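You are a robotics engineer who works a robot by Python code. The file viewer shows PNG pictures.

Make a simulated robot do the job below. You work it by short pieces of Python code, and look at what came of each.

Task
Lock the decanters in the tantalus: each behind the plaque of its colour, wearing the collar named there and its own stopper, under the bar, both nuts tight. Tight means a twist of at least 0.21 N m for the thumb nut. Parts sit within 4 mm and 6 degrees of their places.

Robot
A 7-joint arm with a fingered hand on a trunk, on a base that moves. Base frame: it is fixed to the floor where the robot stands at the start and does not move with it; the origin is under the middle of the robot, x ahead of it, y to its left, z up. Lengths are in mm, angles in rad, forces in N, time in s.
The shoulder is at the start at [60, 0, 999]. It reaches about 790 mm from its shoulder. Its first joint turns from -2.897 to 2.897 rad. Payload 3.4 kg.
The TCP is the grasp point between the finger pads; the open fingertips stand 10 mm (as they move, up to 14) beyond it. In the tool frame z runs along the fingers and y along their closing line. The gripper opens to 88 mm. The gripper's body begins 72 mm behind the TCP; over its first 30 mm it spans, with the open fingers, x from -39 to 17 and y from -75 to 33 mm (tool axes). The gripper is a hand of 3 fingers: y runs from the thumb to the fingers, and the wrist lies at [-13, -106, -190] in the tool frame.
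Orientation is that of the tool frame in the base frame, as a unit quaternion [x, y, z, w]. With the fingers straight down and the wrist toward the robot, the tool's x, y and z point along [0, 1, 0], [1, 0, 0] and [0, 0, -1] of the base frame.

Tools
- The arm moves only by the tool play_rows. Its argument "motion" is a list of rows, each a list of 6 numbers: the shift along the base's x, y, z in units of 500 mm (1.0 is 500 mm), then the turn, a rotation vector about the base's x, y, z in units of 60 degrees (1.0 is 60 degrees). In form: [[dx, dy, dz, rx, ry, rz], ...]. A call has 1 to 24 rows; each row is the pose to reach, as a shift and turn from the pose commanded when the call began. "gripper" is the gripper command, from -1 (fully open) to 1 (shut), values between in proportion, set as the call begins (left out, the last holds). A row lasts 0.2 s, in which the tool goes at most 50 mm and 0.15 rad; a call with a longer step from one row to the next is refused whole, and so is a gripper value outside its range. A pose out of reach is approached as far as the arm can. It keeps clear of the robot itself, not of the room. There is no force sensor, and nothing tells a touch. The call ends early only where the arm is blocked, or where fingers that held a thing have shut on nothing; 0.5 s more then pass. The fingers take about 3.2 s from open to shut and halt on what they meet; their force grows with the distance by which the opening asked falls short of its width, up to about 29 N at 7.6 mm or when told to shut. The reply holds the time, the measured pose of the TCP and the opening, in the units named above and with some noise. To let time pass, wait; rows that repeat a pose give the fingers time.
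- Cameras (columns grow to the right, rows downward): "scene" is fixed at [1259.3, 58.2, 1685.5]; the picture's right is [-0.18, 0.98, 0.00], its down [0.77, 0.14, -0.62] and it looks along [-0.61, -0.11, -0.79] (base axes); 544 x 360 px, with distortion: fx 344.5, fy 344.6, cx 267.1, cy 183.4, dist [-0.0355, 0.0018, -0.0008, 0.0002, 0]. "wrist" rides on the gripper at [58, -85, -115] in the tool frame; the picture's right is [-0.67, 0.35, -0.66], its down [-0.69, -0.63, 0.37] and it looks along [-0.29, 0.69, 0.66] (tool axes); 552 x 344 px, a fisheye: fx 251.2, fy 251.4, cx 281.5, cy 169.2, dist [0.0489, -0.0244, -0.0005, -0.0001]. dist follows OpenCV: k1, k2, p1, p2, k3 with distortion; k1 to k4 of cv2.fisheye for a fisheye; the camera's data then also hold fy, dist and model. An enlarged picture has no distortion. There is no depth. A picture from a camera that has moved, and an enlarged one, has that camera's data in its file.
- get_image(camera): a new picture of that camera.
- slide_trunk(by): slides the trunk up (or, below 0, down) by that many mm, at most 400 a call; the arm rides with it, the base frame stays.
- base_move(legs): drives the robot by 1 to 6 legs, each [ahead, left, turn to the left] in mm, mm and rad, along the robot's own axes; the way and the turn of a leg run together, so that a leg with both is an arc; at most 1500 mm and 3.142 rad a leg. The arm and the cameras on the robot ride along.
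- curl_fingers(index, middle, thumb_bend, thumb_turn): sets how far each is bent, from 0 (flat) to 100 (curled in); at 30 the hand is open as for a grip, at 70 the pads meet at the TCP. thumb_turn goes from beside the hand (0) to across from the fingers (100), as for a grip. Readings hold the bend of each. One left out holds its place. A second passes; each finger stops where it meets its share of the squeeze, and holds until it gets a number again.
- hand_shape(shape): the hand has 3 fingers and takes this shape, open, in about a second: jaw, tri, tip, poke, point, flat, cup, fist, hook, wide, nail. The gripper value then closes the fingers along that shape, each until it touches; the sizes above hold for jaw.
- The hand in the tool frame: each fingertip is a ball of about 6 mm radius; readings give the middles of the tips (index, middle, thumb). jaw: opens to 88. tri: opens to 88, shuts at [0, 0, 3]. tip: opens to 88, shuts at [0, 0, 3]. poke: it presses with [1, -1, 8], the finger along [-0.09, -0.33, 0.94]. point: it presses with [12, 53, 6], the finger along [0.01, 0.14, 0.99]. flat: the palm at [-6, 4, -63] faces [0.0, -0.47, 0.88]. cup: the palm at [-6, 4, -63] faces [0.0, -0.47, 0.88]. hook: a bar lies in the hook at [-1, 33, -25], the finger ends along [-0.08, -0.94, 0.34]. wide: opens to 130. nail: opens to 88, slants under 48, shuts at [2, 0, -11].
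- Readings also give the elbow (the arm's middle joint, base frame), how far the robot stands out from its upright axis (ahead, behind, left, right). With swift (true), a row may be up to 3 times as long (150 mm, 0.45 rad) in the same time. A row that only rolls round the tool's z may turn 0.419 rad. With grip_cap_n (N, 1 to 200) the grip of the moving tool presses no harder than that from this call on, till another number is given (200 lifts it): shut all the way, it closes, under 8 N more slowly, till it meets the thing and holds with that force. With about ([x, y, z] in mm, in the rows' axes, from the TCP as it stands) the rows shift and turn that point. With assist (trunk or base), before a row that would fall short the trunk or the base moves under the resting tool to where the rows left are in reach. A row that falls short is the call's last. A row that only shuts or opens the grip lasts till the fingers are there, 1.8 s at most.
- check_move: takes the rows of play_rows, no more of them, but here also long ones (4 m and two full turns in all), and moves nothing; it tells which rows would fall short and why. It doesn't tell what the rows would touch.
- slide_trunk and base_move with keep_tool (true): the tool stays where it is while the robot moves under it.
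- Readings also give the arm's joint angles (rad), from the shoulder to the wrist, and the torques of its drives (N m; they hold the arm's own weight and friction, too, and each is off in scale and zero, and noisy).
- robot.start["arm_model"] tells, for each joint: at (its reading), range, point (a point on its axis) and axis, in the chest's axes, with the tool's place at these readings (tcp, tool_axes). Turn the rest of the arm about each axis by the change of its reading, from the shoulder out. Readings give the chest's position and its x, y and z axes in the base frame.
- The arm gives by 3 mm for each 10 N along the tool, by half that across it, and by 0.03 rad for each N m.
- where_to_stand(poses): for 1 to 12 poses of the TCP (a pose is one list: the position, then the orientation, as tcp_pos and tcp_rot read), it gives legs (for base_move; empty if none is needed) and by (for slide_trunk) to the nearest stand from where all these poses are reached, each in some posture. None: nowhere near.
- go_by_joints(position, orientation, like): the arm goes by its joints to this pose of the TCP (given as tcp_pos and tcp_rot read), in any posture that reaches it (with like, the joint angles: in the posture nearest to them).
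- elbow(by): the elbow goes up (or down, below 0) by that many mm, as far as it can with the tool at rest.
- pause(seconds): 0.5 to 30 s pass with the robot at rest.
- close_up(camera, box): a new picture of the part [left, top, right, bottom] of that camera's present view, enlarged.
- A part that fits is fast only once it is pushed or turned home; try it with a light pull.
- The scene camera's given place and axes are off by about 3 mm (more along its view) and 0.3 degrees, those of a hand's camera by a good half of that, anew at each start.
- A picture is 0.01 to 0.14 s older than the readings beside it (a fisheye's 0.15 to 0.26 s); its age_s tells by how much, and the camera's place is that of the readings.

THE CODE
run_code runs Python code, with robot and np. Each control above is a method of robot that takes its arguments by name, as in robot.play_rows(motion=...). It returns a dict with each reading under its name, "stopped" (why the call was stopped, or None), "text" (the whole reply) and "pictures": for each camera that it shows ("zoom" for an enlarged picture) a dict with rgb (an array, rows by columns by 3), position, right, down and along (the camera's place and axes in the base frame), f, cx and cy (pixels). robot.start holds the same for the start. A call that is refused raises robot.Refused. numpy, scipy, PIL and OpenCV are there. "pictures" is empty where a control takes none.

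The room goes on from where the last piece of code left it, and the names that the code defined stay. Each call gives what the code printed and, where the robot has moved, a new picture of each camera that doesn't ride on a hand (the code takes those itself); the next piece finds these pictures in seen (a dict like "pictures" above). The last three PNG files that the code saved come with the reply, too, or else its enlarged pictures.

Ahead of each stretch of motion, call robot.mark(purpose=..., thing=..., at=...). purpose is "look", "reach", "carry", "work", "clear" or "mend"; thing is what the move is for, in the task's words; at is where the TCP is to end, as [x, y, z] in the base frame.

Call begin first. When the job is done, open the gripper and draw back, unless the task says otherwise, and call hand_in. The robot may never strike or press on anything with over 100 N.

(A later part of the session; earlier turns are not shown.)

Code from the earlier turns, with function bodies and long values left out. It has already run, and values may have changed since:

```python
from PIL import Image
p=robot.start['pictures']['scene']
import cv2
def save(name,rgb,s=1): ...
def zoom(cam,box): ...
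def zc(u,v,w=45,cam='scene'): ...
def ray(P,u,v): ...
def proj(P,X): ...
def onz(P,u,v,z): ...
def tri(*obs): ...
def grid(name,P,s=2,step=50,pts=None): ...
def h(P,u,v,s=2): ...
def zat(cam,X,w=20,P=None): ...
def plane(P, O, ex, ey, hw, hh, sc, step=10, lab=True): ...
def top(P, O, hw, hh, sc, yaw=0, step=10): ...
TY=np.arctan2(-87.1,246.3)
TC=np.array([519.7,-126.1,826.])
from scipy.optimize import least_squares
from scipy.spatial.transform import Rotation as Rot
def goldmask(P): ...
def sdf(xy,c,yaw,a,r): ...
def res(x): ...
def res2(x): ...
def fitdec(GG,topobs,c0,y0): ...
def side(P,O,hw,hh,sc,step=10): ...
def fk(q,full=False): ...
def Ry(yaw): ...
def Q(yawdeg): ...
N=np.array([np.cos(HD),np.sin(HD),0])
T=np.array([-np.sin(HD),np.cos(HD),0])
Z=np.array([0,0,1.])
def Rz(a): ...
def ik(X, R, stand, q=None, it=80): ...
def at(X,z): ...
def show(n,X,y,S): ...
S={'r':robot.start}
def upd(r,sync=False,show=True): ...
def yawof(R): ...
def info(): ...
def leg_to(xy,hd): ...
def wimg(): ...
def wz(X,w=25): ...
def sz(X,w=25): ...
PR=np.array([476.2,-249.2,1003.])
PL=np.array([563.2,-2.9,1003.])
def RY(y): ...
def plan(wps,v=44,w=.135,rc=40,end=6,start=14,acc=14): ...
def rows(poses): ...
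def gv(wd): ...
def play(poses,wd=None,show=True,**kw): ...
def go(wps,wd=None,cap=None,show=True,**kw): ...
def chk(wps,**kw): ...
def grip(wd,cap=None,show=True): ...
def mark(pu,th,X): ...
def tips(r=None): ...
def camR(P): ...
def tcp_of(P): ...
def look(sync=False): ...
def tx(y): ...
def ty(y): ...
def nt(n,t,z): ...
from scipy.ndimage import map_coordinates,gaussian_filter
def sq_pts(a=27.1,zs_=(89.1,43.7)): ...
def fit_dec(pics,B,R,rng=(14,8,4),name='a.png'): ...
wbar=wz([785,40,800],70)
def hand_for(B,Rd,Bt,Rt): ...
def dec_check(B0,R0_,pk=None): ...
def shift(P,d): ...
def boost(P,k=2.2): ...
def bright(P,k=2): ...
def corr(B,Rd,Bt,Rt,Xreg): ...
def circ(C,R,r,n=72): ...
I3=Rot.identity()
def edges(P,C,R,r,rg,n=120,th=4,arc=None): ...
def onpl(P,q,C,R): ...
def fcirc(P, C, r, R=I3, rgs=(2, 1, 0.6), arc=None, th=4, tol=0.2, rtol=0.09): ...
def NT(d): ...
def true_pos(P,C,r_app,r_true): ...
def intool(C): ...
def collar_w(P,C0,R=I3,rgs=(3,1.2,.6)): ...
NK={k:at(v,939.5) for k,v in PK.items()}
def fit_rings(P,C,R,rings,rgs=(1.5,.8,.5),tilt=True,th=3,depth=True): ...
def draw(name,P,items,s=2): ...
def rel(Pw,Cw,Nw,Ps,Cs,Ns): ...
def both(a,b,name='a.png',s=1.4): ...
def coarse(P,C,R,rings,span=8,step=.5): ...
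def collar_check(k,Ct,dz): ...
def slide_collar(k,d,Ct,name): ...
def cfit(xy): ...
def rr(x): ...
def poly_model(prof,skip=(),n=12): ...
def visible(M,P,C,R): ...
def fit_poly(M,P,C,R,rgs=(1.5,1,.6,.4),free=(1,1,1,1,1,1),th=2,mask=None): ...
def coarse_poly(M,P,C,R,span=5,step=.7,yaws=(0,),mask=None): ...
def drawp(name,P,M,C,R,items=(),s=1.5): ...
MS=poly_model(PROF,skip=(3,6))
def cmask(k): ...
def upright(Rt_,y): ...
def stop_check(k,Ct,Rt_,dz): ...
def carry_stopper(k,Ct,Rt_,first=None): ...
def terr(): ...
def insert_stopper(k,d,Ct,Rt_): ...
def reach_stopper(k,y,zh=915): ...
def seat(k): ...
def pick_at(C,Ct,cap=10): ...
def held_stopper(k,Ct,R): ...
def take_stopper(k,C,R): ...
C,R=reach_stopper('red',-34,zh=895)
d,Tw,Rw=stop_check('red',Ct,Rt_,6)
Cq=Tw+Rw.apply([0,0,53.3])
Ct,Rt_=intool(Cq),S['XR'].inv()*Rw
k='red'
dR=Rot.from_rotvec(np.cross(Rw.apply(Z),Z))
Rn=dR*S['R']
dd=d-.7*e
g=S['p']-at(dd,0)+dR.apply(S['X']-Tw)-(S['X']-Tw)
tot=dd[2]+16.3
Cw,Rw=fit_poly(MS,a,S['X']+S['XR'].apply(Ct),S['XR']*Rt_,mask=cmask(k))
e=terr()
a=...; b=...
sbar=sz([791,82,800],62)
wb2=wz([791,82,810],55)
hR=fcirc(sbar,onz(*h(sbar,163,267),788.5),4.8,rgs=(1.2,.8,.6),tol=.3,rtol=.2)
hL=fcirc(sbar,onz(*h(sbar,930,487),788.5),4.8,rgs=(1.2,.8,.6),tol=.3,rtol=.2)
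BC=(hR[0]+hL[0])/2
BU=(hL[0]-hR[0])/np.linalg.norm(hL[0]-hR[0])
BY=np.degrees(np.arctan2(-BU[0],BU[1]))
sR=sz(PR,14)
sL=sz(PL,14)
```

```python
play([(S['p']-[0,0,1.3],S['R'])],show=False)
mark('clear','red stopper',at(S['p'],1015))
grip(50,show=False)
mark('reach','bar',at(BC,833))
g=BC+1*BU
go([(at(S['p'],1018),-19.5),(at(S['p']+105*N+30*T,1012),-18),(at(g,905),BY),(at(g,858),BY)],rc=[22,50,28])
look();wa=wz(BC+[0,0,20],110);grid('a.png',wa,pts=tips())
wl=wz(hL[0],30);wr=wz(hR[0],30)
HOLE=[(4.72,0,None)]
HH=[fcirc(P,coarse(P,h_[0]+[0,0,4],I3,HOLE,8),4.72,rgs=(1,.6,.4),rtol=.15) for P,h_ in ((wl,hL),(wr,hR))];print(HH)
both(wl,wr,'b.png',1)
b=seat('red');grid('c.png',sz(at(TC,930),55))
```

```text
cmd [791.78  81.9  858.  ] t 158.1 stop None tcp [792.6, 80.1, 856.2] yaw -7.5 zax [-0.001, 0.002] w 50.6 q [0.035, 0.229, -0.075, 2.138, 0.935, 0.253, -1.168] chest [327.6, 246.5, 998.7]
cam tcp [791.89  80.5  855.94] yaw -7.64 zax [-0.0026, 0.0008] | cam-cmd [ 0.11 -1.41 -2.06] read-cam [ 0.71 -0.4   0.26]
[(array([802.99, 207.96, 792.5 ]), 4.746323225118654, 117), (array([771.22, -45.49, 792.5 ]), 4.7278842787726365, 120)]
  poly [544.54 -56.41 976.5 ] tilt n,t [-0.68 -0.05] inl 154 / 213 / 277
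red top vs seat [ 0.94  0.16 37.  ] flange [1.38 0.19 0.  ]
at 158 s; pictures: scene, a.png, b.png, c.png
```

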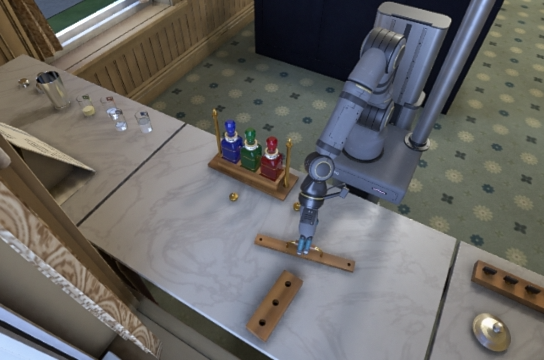

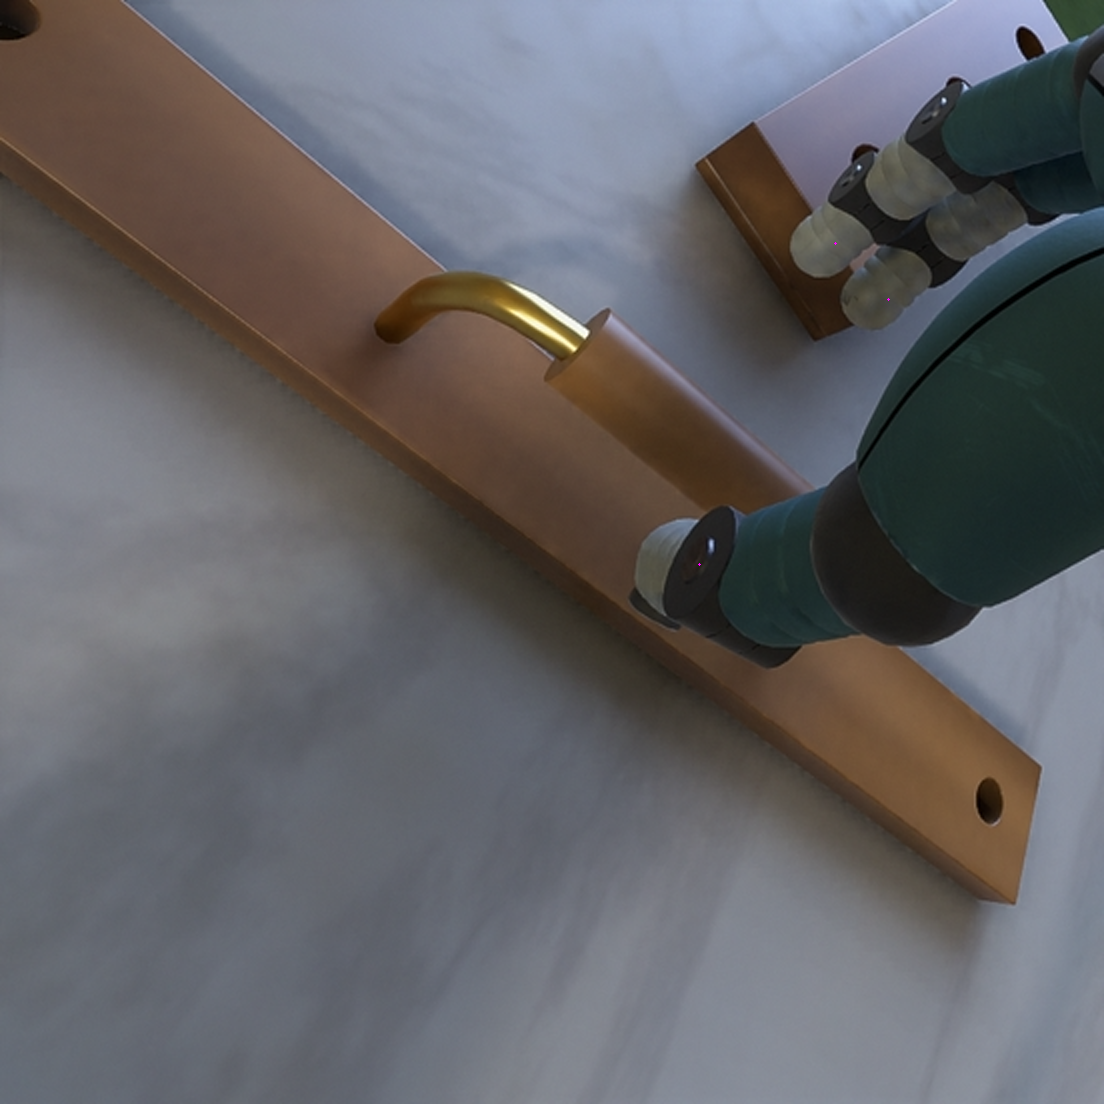

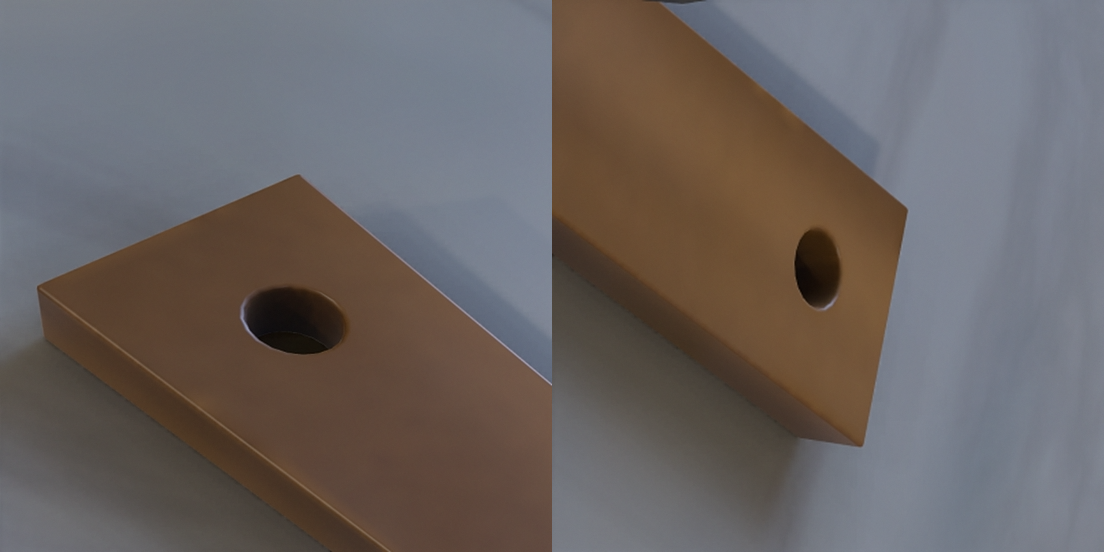

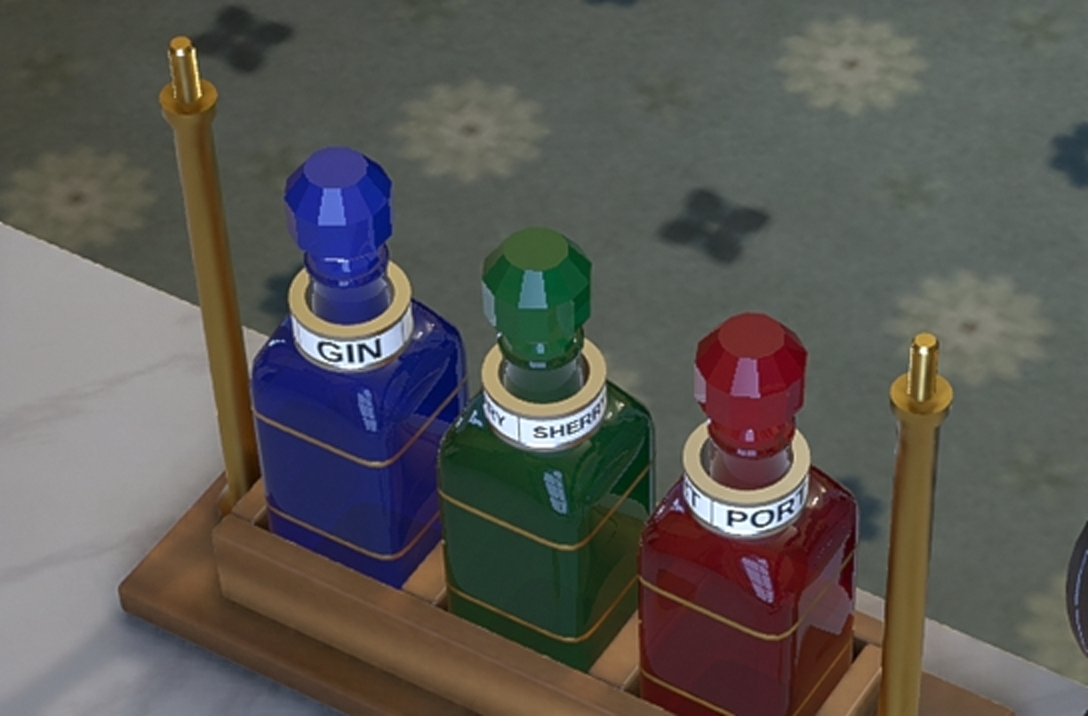

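```python
Hl,Hr=[true_pos(wl,x[0],1,260.7/np.linalg.norm(HH[0][0]-HH[1][0])) for x in HH]
Bw=(Hl+Hr)/2;Uw=(Hl-Hr)/260.7;print(Bw,intool(Bw),np.degrees(np.arctan2(-Uw[0],Uw[1])))
yw=np.arctan2(-Uw[0],Uw[1])
save('a.png',np.vstack([top(wa,Bw,155,25,4.5,yw),top(sbar,BC,155,25,4.5,np.radians(BY))]))
save('b.png',np.vstack([np.hstack([top(wl,Hl,25,25,9,yw,5),top(wr,Hr,25,25,9,yw,5)]),np.hstack([top(sbar,hL[0],25,25,9,np.radians(BY),5),top(sbar,hR[0],25,25,9,np.radians(BY),5)])]))
save('c.png',plane(wa,Bw+[0,0,20],-Uw,Z,70,40,7,5))
```

```text
[788.58  79.83 788.81] [-1.14 -3.01 67.13] -7.145323305005477
at 158 s; pictures: a.png, b.png, c.png
```

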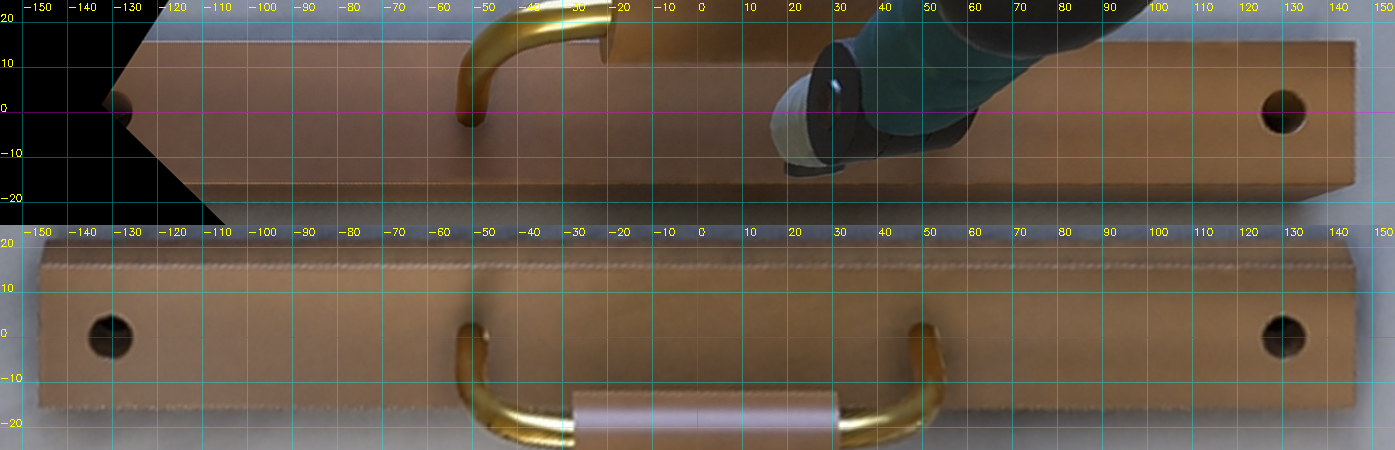

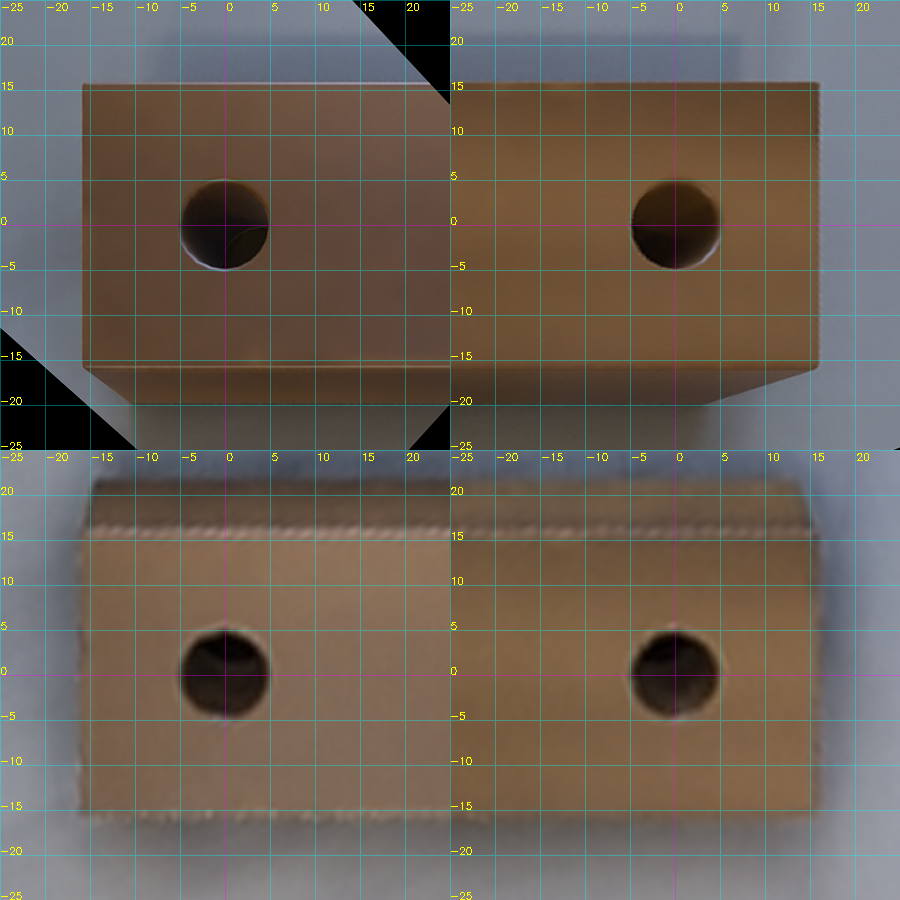

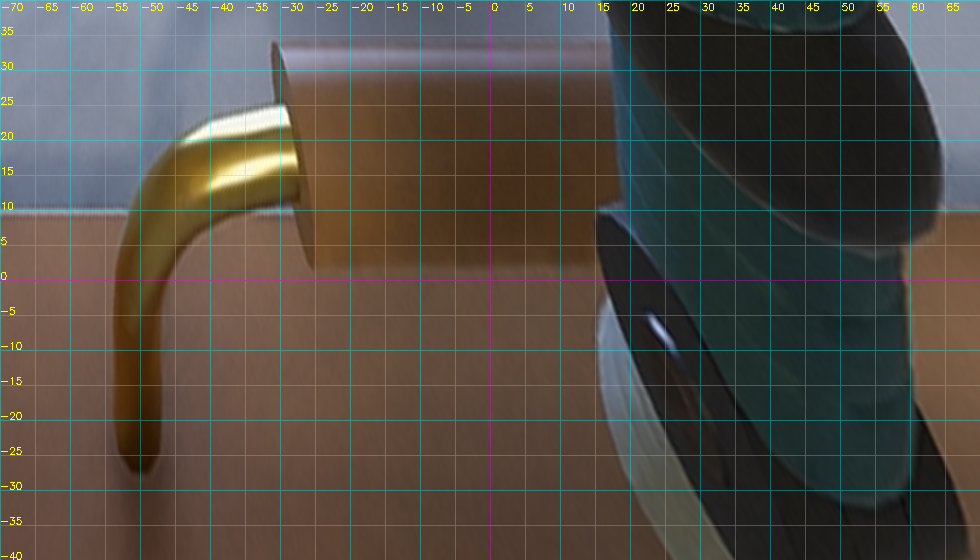

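```python
C=Bw+[0,0,38];d=C-(S['X']+S['XR'].apply([-1.5,-1,4]))+.8*terr();print(d)
g=S['p']+d
go([(at(g,g[2]+11),BY+.3),(g,BY+.3)],v=10,rc=4,start=5,acc=4,end=3,wd=28)
look();a=wz(S['X'],70);b=sz(S['X'],22);grid('a.png',bright(a,1.3),pts=tips());grid('b.png',b,pts=tips());print(S['r']['fingertips'])
save('c.png',plane(bright(a,1.3),C,-Uw,Z,40,30,9,5))
```

```text
track err [ 1.02 -1.27 -2.4 ]
[ -1.68  -0.56 -27.05]
cmd [790.09  81.35 830.95] t 159.9 stop None tcp [790.7, 80.7, 830.8] yaw -7.2 zax [0.0, 0.0] w 29.7 q [0.171, 0.298, 0.065, 2.152, 1.173, 0.195, -1.442] chest [327.6, 246.5, 998.7]
cam tcp [791.38  79.79 829.77] yaw -7.30 zax [-0.0028, 0.0018] | cam-cmd [ 1.28 -1.55 -1.18] read-cam [-0.68  0.91  1.03]
[[4.7, 20.1, 2.3], [-8.4, 19.5, 3.8], [0.3, -20.1, 1.6]]
at 160 s; pictures: scene, a.png, b.png, c.png
```

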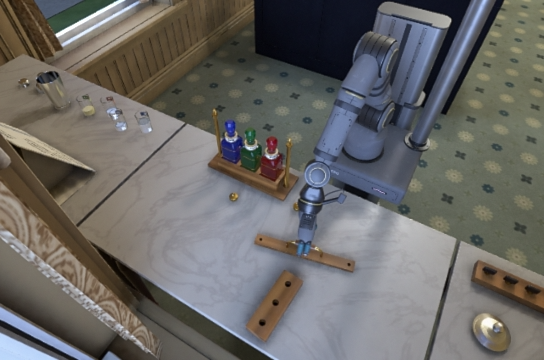

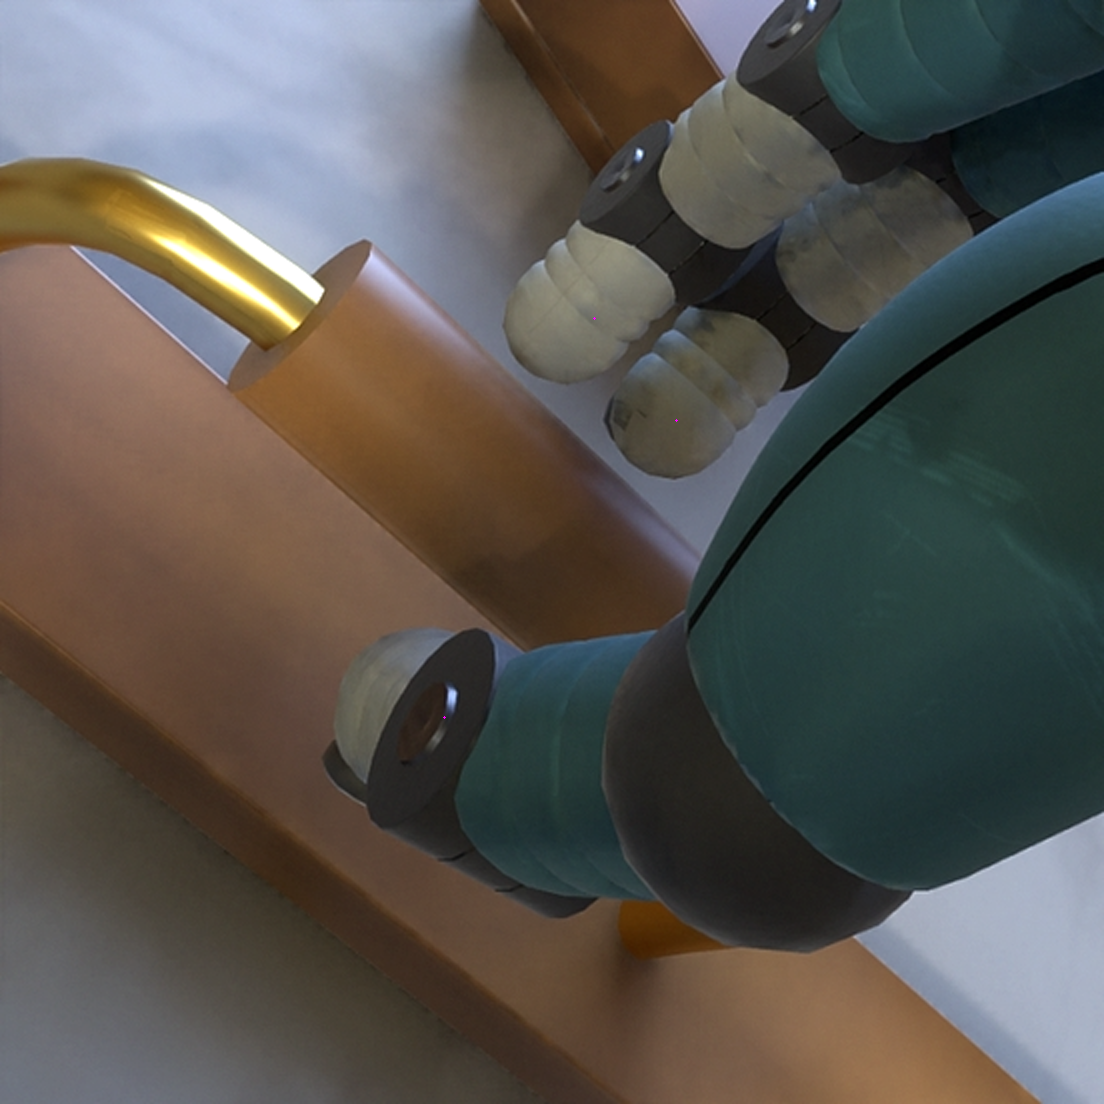

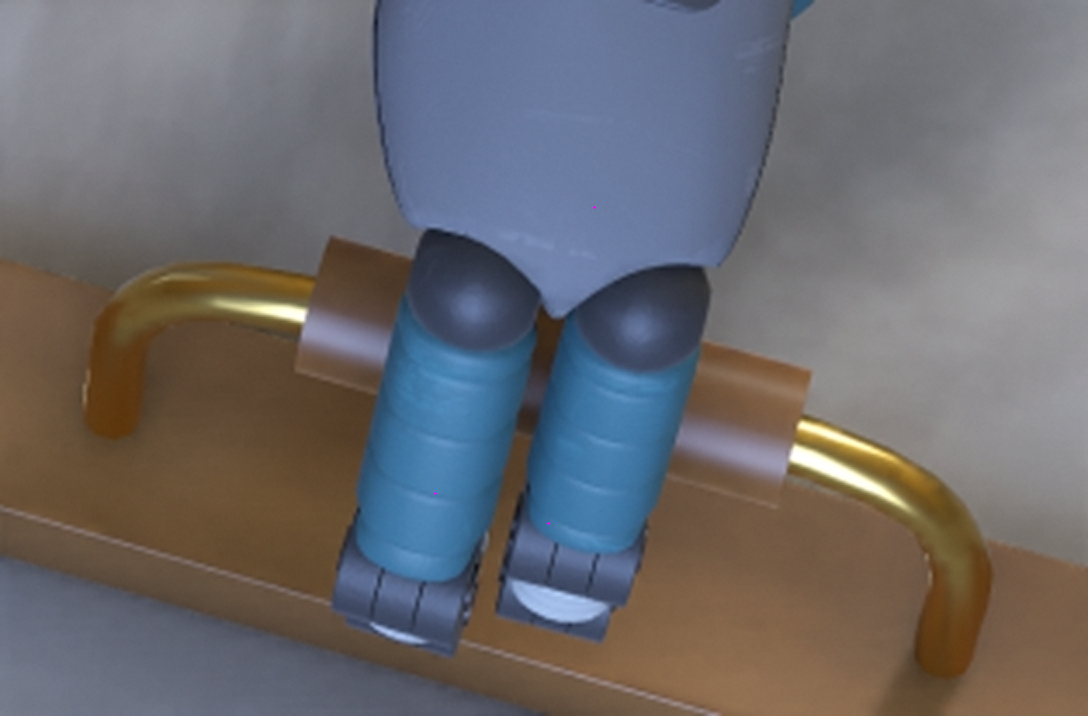

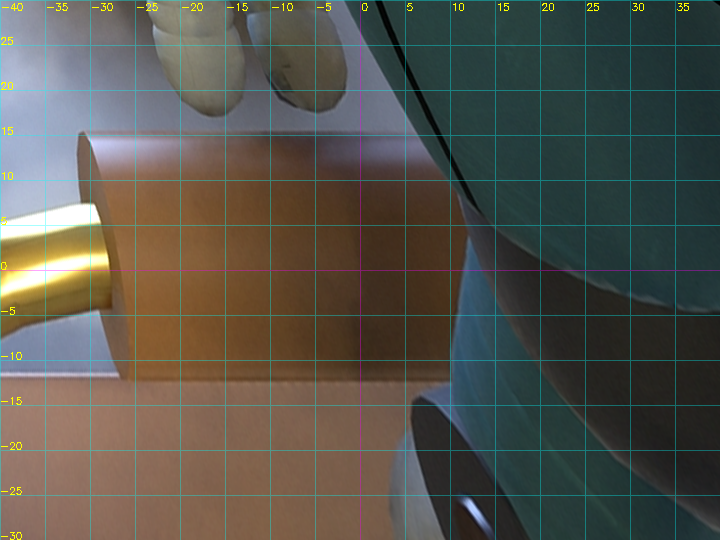

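```python
S_p=S['p']-1.2*ty(BY)
r=play([(S_p,S['R'])]*5,0,grip_cap_n=18);print(r['fingertips'],r['bend'])
def bar_model():
    Pn=[];Tn=[];Nn=[]
    L,W,H=146.2,15.8,10.
    def line(A,B_,n1,n2,m):
        A,B_=np.array(A,float),np.array(B_,float)
        for t in np.linspace(.05,.95,m): Pn.append(A+(B_-A)*t);Tn.append((B_-A)/np.linalg.norm(B_-A));Nn.append([n1,n2])
    for sx in (1,-1):
        for sy in (1,-1):
            line([sx*W,sy*60,0],[sx*W,sy*L,0],[0,0,1],[sx,0,0],30)
            line([sx*W,sy*60,-H],[sx*W,sy*L,-H],[0,0,-1],[sx,0,0],30)
        line([-W,sx*L,0],[W,sx*L,0],[0,0,1],[0,sx,0],12);line([-W,sx*L,-H],[W,sx*L,-H],[0,0,-1],[0,sx,0],12)
        for t in np.arange(24)*np.pi/12: Pn.append([4.82*np.cos(t),sx*130.35+4.82*np.sin(t),0]);Tn.append([-np.sin(t),np.cos(t),0]);Nn.append([[0,0,1],[0,0,1]])
    return np.array(Pn),np.array(Tn),np.array(Nn,float)
MB=bar_model()
def prep(P):
    im=np.asarray(P['rgb']).astype(float);return np.stack([gaussian_filter(im[...,k],.7) for k in range(3)],-1)
def search(P,im,X,Tn,rg,th=2):
    uv=proj(P,X);t=proj(P,X+Tn*.1)-uv;t/=np.linalg.norm(t,axis=1)[:,None];n=t[:,::-1]*[1,-1]
    d=X-P['position'];w=np.cross(d,Tn);w/=np.linalg.norm(w,axis=1)[:,None]
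    mm=.1/np.abs(((proj(P,X+w*.1)-uv)*n).sum(1))
    s=np.linspace(-rg,rg,31)[None]/mm[:,None];q=uv[:,None]+n[:,None]*s[...,None]
    v=np.stack([map_coordinates(im[...,k],[q[...,1],q[...,0]],order=3,mode='nearest') for k in range(3)],-1)
    gr=np.linalg.norm(np.gradient(v,axis=1),axis=2)/(s[:,1:2]-s[:,:1]);j=gr.argmax(1)
    ok=(gr.max(1)>th)&(j>0)&(j<30)&(q.min((1,2))>0)&(q[...,0].max(1)<im.shape[1]-1)&(q[...,1].max(1)<im.shape[0]-1)&(d@P['along']>0)
    return ok,q[np.arange(len(j)),j],n,mm
def bar_pts(P,C,R):
    o=R.inv().apply(P['position']-C);v=(np.einsum('nkj,nj->nk',MB[2],o-MB[0])>0).any(1)
    Pn,Tn=list(MB[0][v]),list(MB[1][v])
    return np.array(Pn),np.array(Tn)
def fit_bar(pics,C,R,rgs=(2,1.2,.7,.5),free=(1,1,1,1,1,1),pts=None,quiet=False):
    pts=pts or bar_pts;C=np.array(C,float);ims=[prep(P) for P in pics];fr=np.array(free)
    for rg in rgs:
        O=[]
        for P,im in zip(pics,ims):
            Pn,Tn=pts(P,C,R);ok,U,n,mm=search(P,im,R.apply(Pn)+C,R.apply(Tn),rg);O.append((P,Pn[ok],U[ok],n[ok],mm[ok]))
        mk=lambda x:(C+x[:3]*fr[:3],R*Rot.from_rotvec(x[3:]*fr[3:]/[100,20,100]))
        def rr(x):
            c,r=mk(x);return np.concatenate([((proj(P,r.apply(Pn)+c)-U)*n).sum(1)*mm for P,Pn,U,n,mm in O if len(Pn)]+[x*1e-3])
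        so=least_squares(rr,np.zeros(6),loss='cauchy',f_scale=max(rg/5,.1));C,R=mk(so.x)
    m=R.as_matrix()
    if not quiet: print('  bar',C,'yaw %.2f'%np.degrees(np.arctan2(-m[0,1],m[1,1])),'left end up %.2f'%np.degrees(m[2,1]),'far side up %.2f'%np.degrees(m[2,0]),'inl',int((np.abs(so.fun)<.25).sum()),'/',len(so.fun))
    return C,R
def drawb(name,pics,C,R,s=1.3,pts=None):
    out=[]
    for P in pics:
        im=np.asarray(P['rgb']).astype(np.uint8).copy();X=R.apply((pts or bar_pts)(P,C,R)[0])+C;X=X[(X-P['position'])@P['along']>1]
        for q in proj(P,X):
            if np.abs(q).max()<3000: cv2.circle(im,(int(q[0]*8),int(q[1]*8)),7,(0,255,0),-1,cv2.LINE_AA,3)
        out.append(np.pad(im,((0,552-im.shape[0]),(0,0),(0,0))))
    save(name,np.hstack(out),s)
def bar_w(C,R,span=6):
    ends=[C+R.apply([0,sy*130.35,0]) for sy in (1,-1)];pics=[bright(wz(e,45),1.3) for e in ends]
    H=[fcirc(P,coarse(P,e,R,HOLE,span),4.82,R,rgs=(1,.6,.4),rtol=.15)[0] for P,e in zip(pics,ends)]
    H=[true_pos(pics[0],x,1,260.7/np.linalg.norm(H[0]-H[1])) for x in H];u=(H[0]-H[1])/260.7
    R=Rot.from_rotvec(np.cross(R.apply([0,1,0]),u))*R
    C,R=fit_bar(pics,(H[0]+H[1])/2,R);drawb('a.png',pics,C,R);return C,R
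look();Cb,Rb=bar_w(Bw,Rot.from_rotvec([0,0,yw]));print(intool(Cb))
grid('b.png',bright(wz(S['X'],70),1.3),1.4)
```

```text
cmd [788.91  81.5  830.95] t 162.1 stop None tcp [789.2, 79.3, 830.6] yaw -7.2 zax [0.0, 0.0] w 12.0 q [0.178, 0.293, 0.072, 2.161, 1.185, 0.194, -1.456] chest [327.7, 246.4, 998.7]
[[5.3, 9.8, 1.9], [-9.7, 10.5, 2.7], [0.7, -12.2, 1.8]] [68.0, 67.0, 63.0, 100.0]
cam tcp [788.73  80.16 830.51] yaw -7.13 zax [-0.0032, 0.0006] | cam-cmd [-0.17 -1.34 -0.44] read-cam [ 0.47 -0.86  0.09]
  bar [786.82  81.37 792.71] yaw -8.81 left end up 0.26 far side up -0.97 inl 168 / 177
[ 0.96 -1.93 37.81]
at 162 s; pictures: scene, a.png, b.png
```

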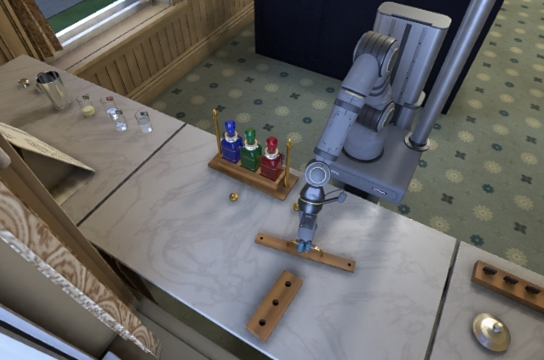

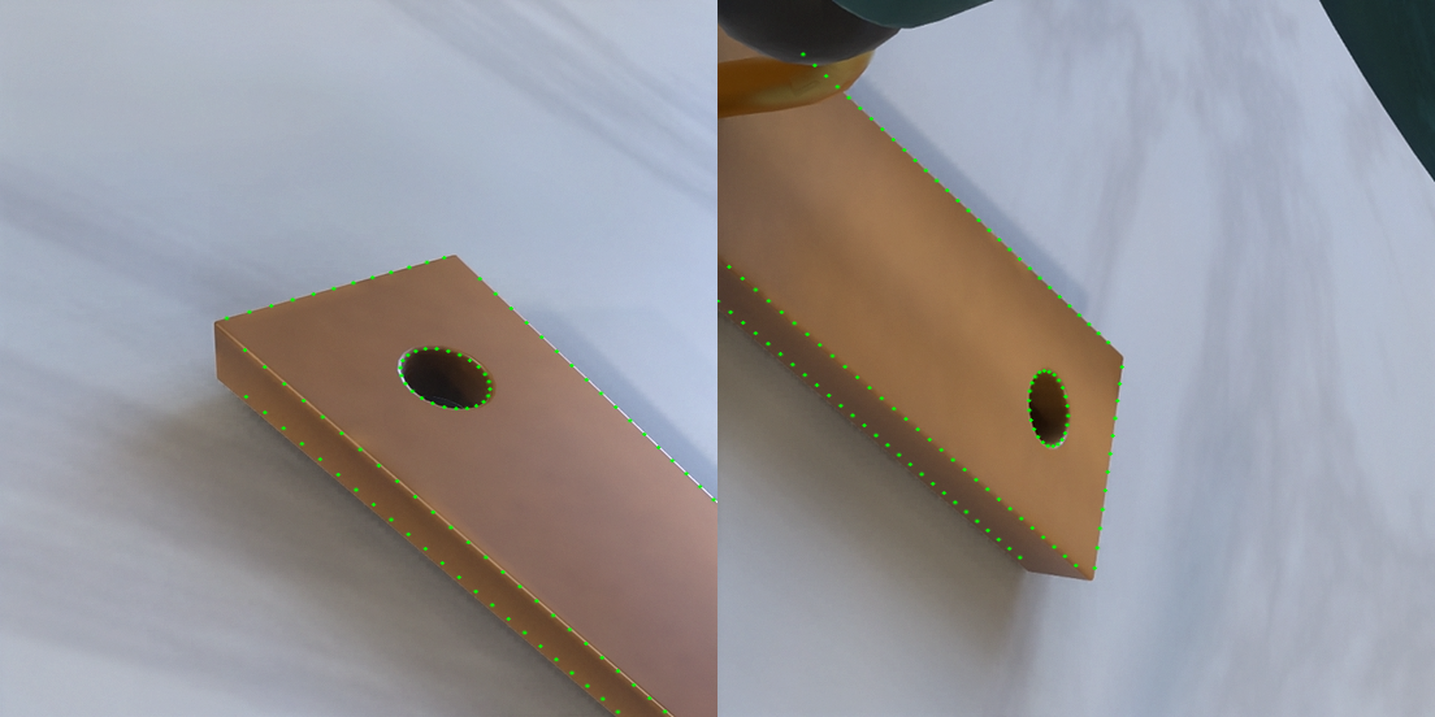

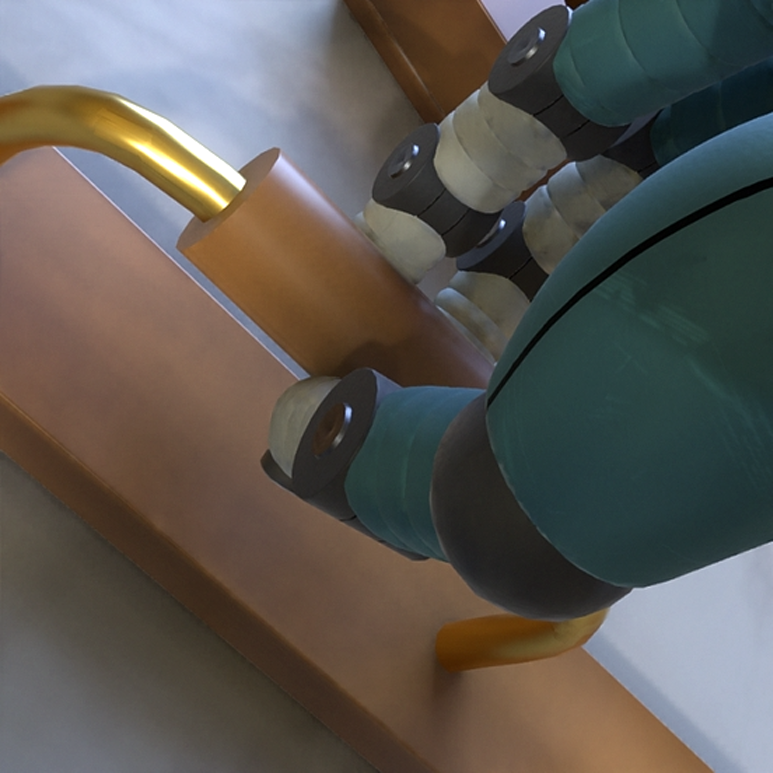

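```python
Cbt,Rbt=intool(Cb),S['XR'].inv()*Rb
SHR=fcirc(sR,at(PR,982)+1.4*T-.5*N,9,rgs=(1,.7,.5),tol=.25);SHL=fcirc(sL,at(PL,982)+.3*T+1.2*N,9,rgs=(1,.7,.5),tol=.25)
STR=fcirc(sR,at(PR,1003)+1.4*T-.5*N,3,rgs=(.7,.5),tol=.25);STL=fcirc(sL,at(PL,1003)+.3*T+1.2*N,3,rgs=(.7,.5),tol=.25)
print(SHR,SHL,STR,STL,np.linalg.norm(SHL[0]-SHR[0]))
SHR,SHL=SHR[0],SHL[0];MID=(SHR+SHL)/2;UU=(SHL-SHR)/np.linalg.norm(SHL-SHR);TY2=np.arctan2(-UU[0],UU[1]);print(MID,np.degrees(TY2))
mark('carry','bar',at(MID,1031))
Rg=RY(np.degrees(TY2)+1.7);g=at(MID,1024.5)+1*N-Rg.apply(Cbt);print(g)
wp_=[(at(S['p'],930),None),(nt(650,170,1085),Rg),(at(g,1084),Rg),(g,Rg)]
chk(wp_)
go(wp_,v=32,rc=[45,60,18],start=4,acc=7,end=4)
print(S['r']['fingertips'])
look();Cb,Rb=bar_w(S['X']+S['XR'].apply(Cbt),S['XR']*Rbt,9);print(intool(Cb))
bl,br=sz(SHL+[0,0,20],22),sz(SHR+[0,0,20],22)
drawb('b.png',[br,bl],Cb,Rb);grid('c.png',S['w'])
```

```text
(array([ 476.15, -247.79,  982.  ]), 8.978187039694829, 105) (array([564.42,  -3.04, 982.  ]), 8.97366006109626, 109) (array([ 476.07, -247.75, 1003.  ]), 3.0004097320450844, 116) (array([ 564.27,   -3.07, 1003.  ]), 2.9363833707422002, 91) 260.1773699429494
[ 520.28 -125.42  982.  ] -19.831610352244642
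[ 522.76 -127.26 1062.31]
15 rows: every row is in reach
fingertips at the last pose, as now bent (base frame): [[534.0, -125.0, 1060.0], [529.0, -141.0, 1059.0], [512.0, -123.0, 1060.0]]
cmd [ 522.76 -127.26 1062.31] t 166.9 stop None tcp [523.2, -127.4, 1061.0] yaw -18.0 zax [0.0, 0.003] w 12.0 q [0.326, -0.061, -0.764, 1.756, 0.578, 1.19, -1.278] chest [327.1, 246.2, 998.7]
[[5.3, 9.8, 1.9], [-9.7, 10.5, 2.7], [0.7, -12.2, 1.8]]
cam tcp [ 522.68 -127.9  1061.17] yaw -17.95 zax [0.0007, 0.0047] | cam-cmd [-0.08 -0.64 -1.14] read-cam [ 0.52  0.5  -0.17]
  bar [ 521.93 -126.07 1023.34] yaw -18.80 left end up 0.80 far side up 0.40 inl 163 / 170
[ 1.33 -1.25 37.83]
at 167 s; pictures: scene, a.png, b.png, c.png
```

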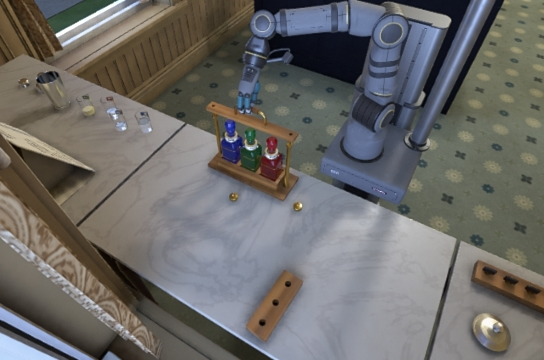

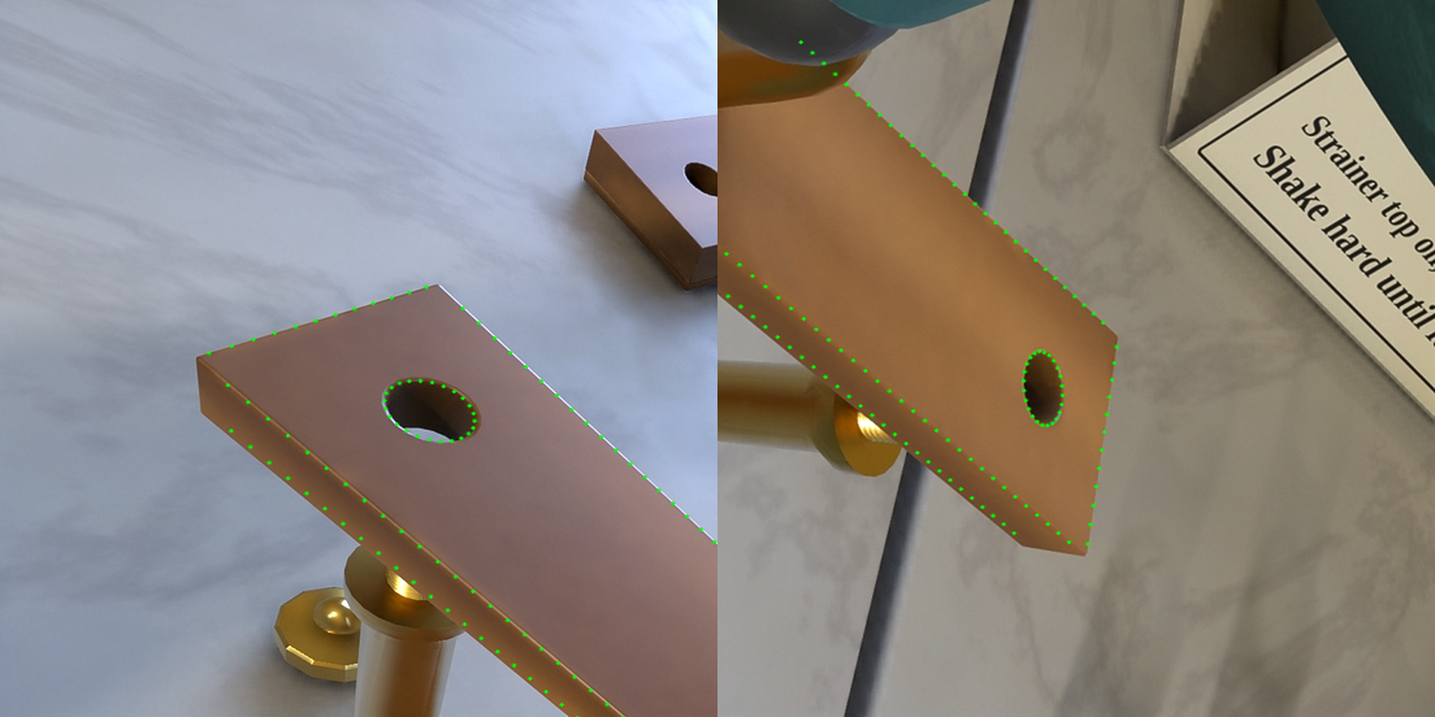

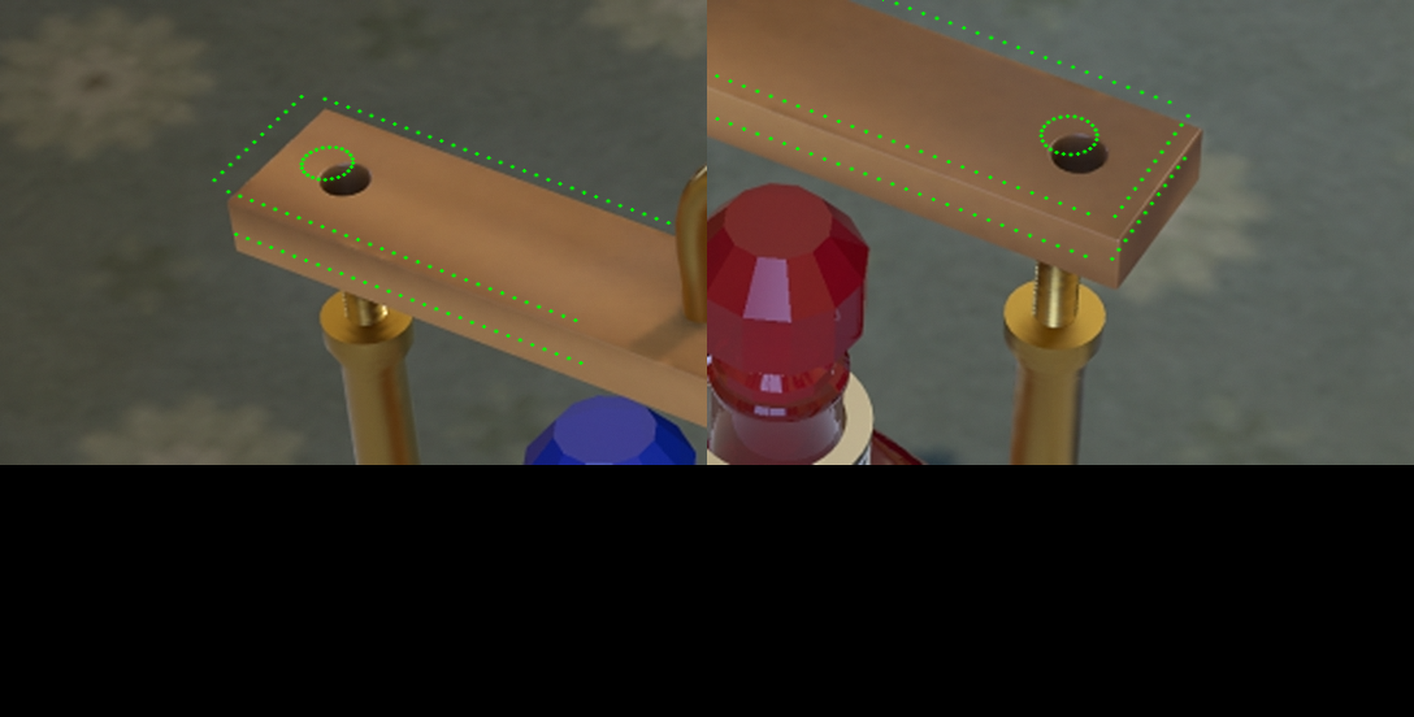

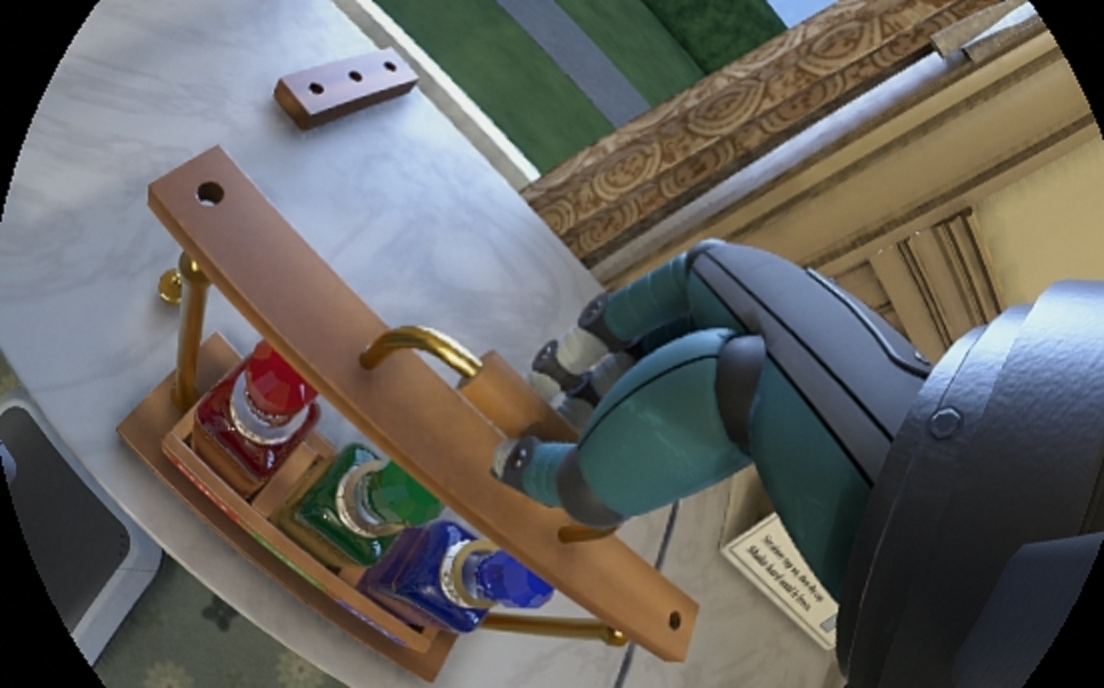

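```python
def bar_rel(Cb,Rb):
    Hw=[Cb+Rb.apply([0,sy*130.35,0]) for sy in (1,-1)];Sw=[];Hs=[];pw=[];ps=[]
    for Sh,arc,Hh in zip((SHL,SHR),([(85,130),(235,275)],[(170,285)]),Hw):
        P=bright(wz(Sh+[0,0,12],32),1.3);RG=[(9,0,[(100,260)] if Sh is SHL else [(120,275)])]
        c0=coarse(P,Sh+[0,0,2.5],I3,RG,5,.4);c,_=fit_rings(P,c0,I3,RG,tilt=False,depth=False,rgs=(.8,.5,.4),th=1.5);Sw.append(c)
        draw('t.png',P,[(c,I3,RG,(0,255,0))],1);pw.append(np.array(Image.open('t.png')))
        Ps=sz(Sh+[0,0,20],20);c0=coarse(Ps,Hh-[0,0,3],Rb,HOLE,6,.4);c=fcirc(Ps,c0,4.72,Rb,rgs=(1,.7,.5),tol=.3,rtol=.15)[0];Hs.append(c)
        draw('t.png',Ps,[(c,Rb,HOLE,(0,255,0))],1);ps.append(np.pad(np.array(Image.open('t.png')),((0,0),(0,8),(0,0))))
    import os;os.remove('t.png')
    save('b.png',np.vstack([np.hstack(pw),np.hstack([x[:355] for x in ps])]),1.1)
    ow=S['w']['position'];os_=p['position']
    def dist(o,d,X):
        d=d/np.linalg.norm(d);return (X-o)-d*((X-o)@d)
    def rr(x):
        dR=Rot.from_rotvec(x[3:6]/200);o=ow+x[:3];H=[x[6:9],x[9:12]];out=[]
        for i,Sh in enumerate((SHL,SHR)):
            out+=[dist(o,dR.apply(Sw[i]-ow),Sh)/.25,dist(o,dR.apply(Hw[i]-ow),H[i])/.2,dist(os_,Hs[i]-os_,H[i])/.2]
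        out+=[[(np.linalg.norm(H[0]-H[1])-np.linalg.norm(SHL-SHR))/.1],x[3:6]/200/np.radians(.35),[((H[0]-H[1])[2]-dR.apply(Hw[0]-Hw[1])[2])/1.0]]
        return np.concatenate(out)
    s=least_squares(rr,np.r_[np.zeros(6),Hw[0],Hw[1]]);x=s.x
    print('cam corr',NT(x[:3]),np.degrees(x[3:6]/200),'cost',s.cost.round(1))
    print('L',NT(x[6:9]-SHL),'R',NT(x[9:12]-SHR))
    k=np.linalg.norm(SHL-SHR)/np.linalg.norm(Sw[0]-Sw[1])*260.7/260.2;print('wrist only L',NT(Hw[0]-(ow+(Sw[0]-ow)*k)),'R',NT(Hw[1]-(ow+(Sw[1]-ow)*k)))
    return x[6:9],x[9:12],x[:3]
HL,HR,cc=bar_rel(Cb,Rb);e=terr()
```

```text
fit [560.71  -5.65 984.5 ] tilt n,t [0. 0.] inl 59 / 59
  fit [ 475.09 -250.92  984.5 ] tilt n,t [0. 0.] inl 51 / 52
cam corr [ 1.79  3.32 -1.9 ] [ 0.22 -0.03 -0.48] cost 1.8
L [ 1.59  3.19 41.78] R [ 4.06  3.24 37.03]
wrist only L [ 1.77  3.62 41.34] R [ 3.78  3.64 37.68]
track err [ 0.3  -0.15 -1.74]
at 167 s; pictures: b.png
```

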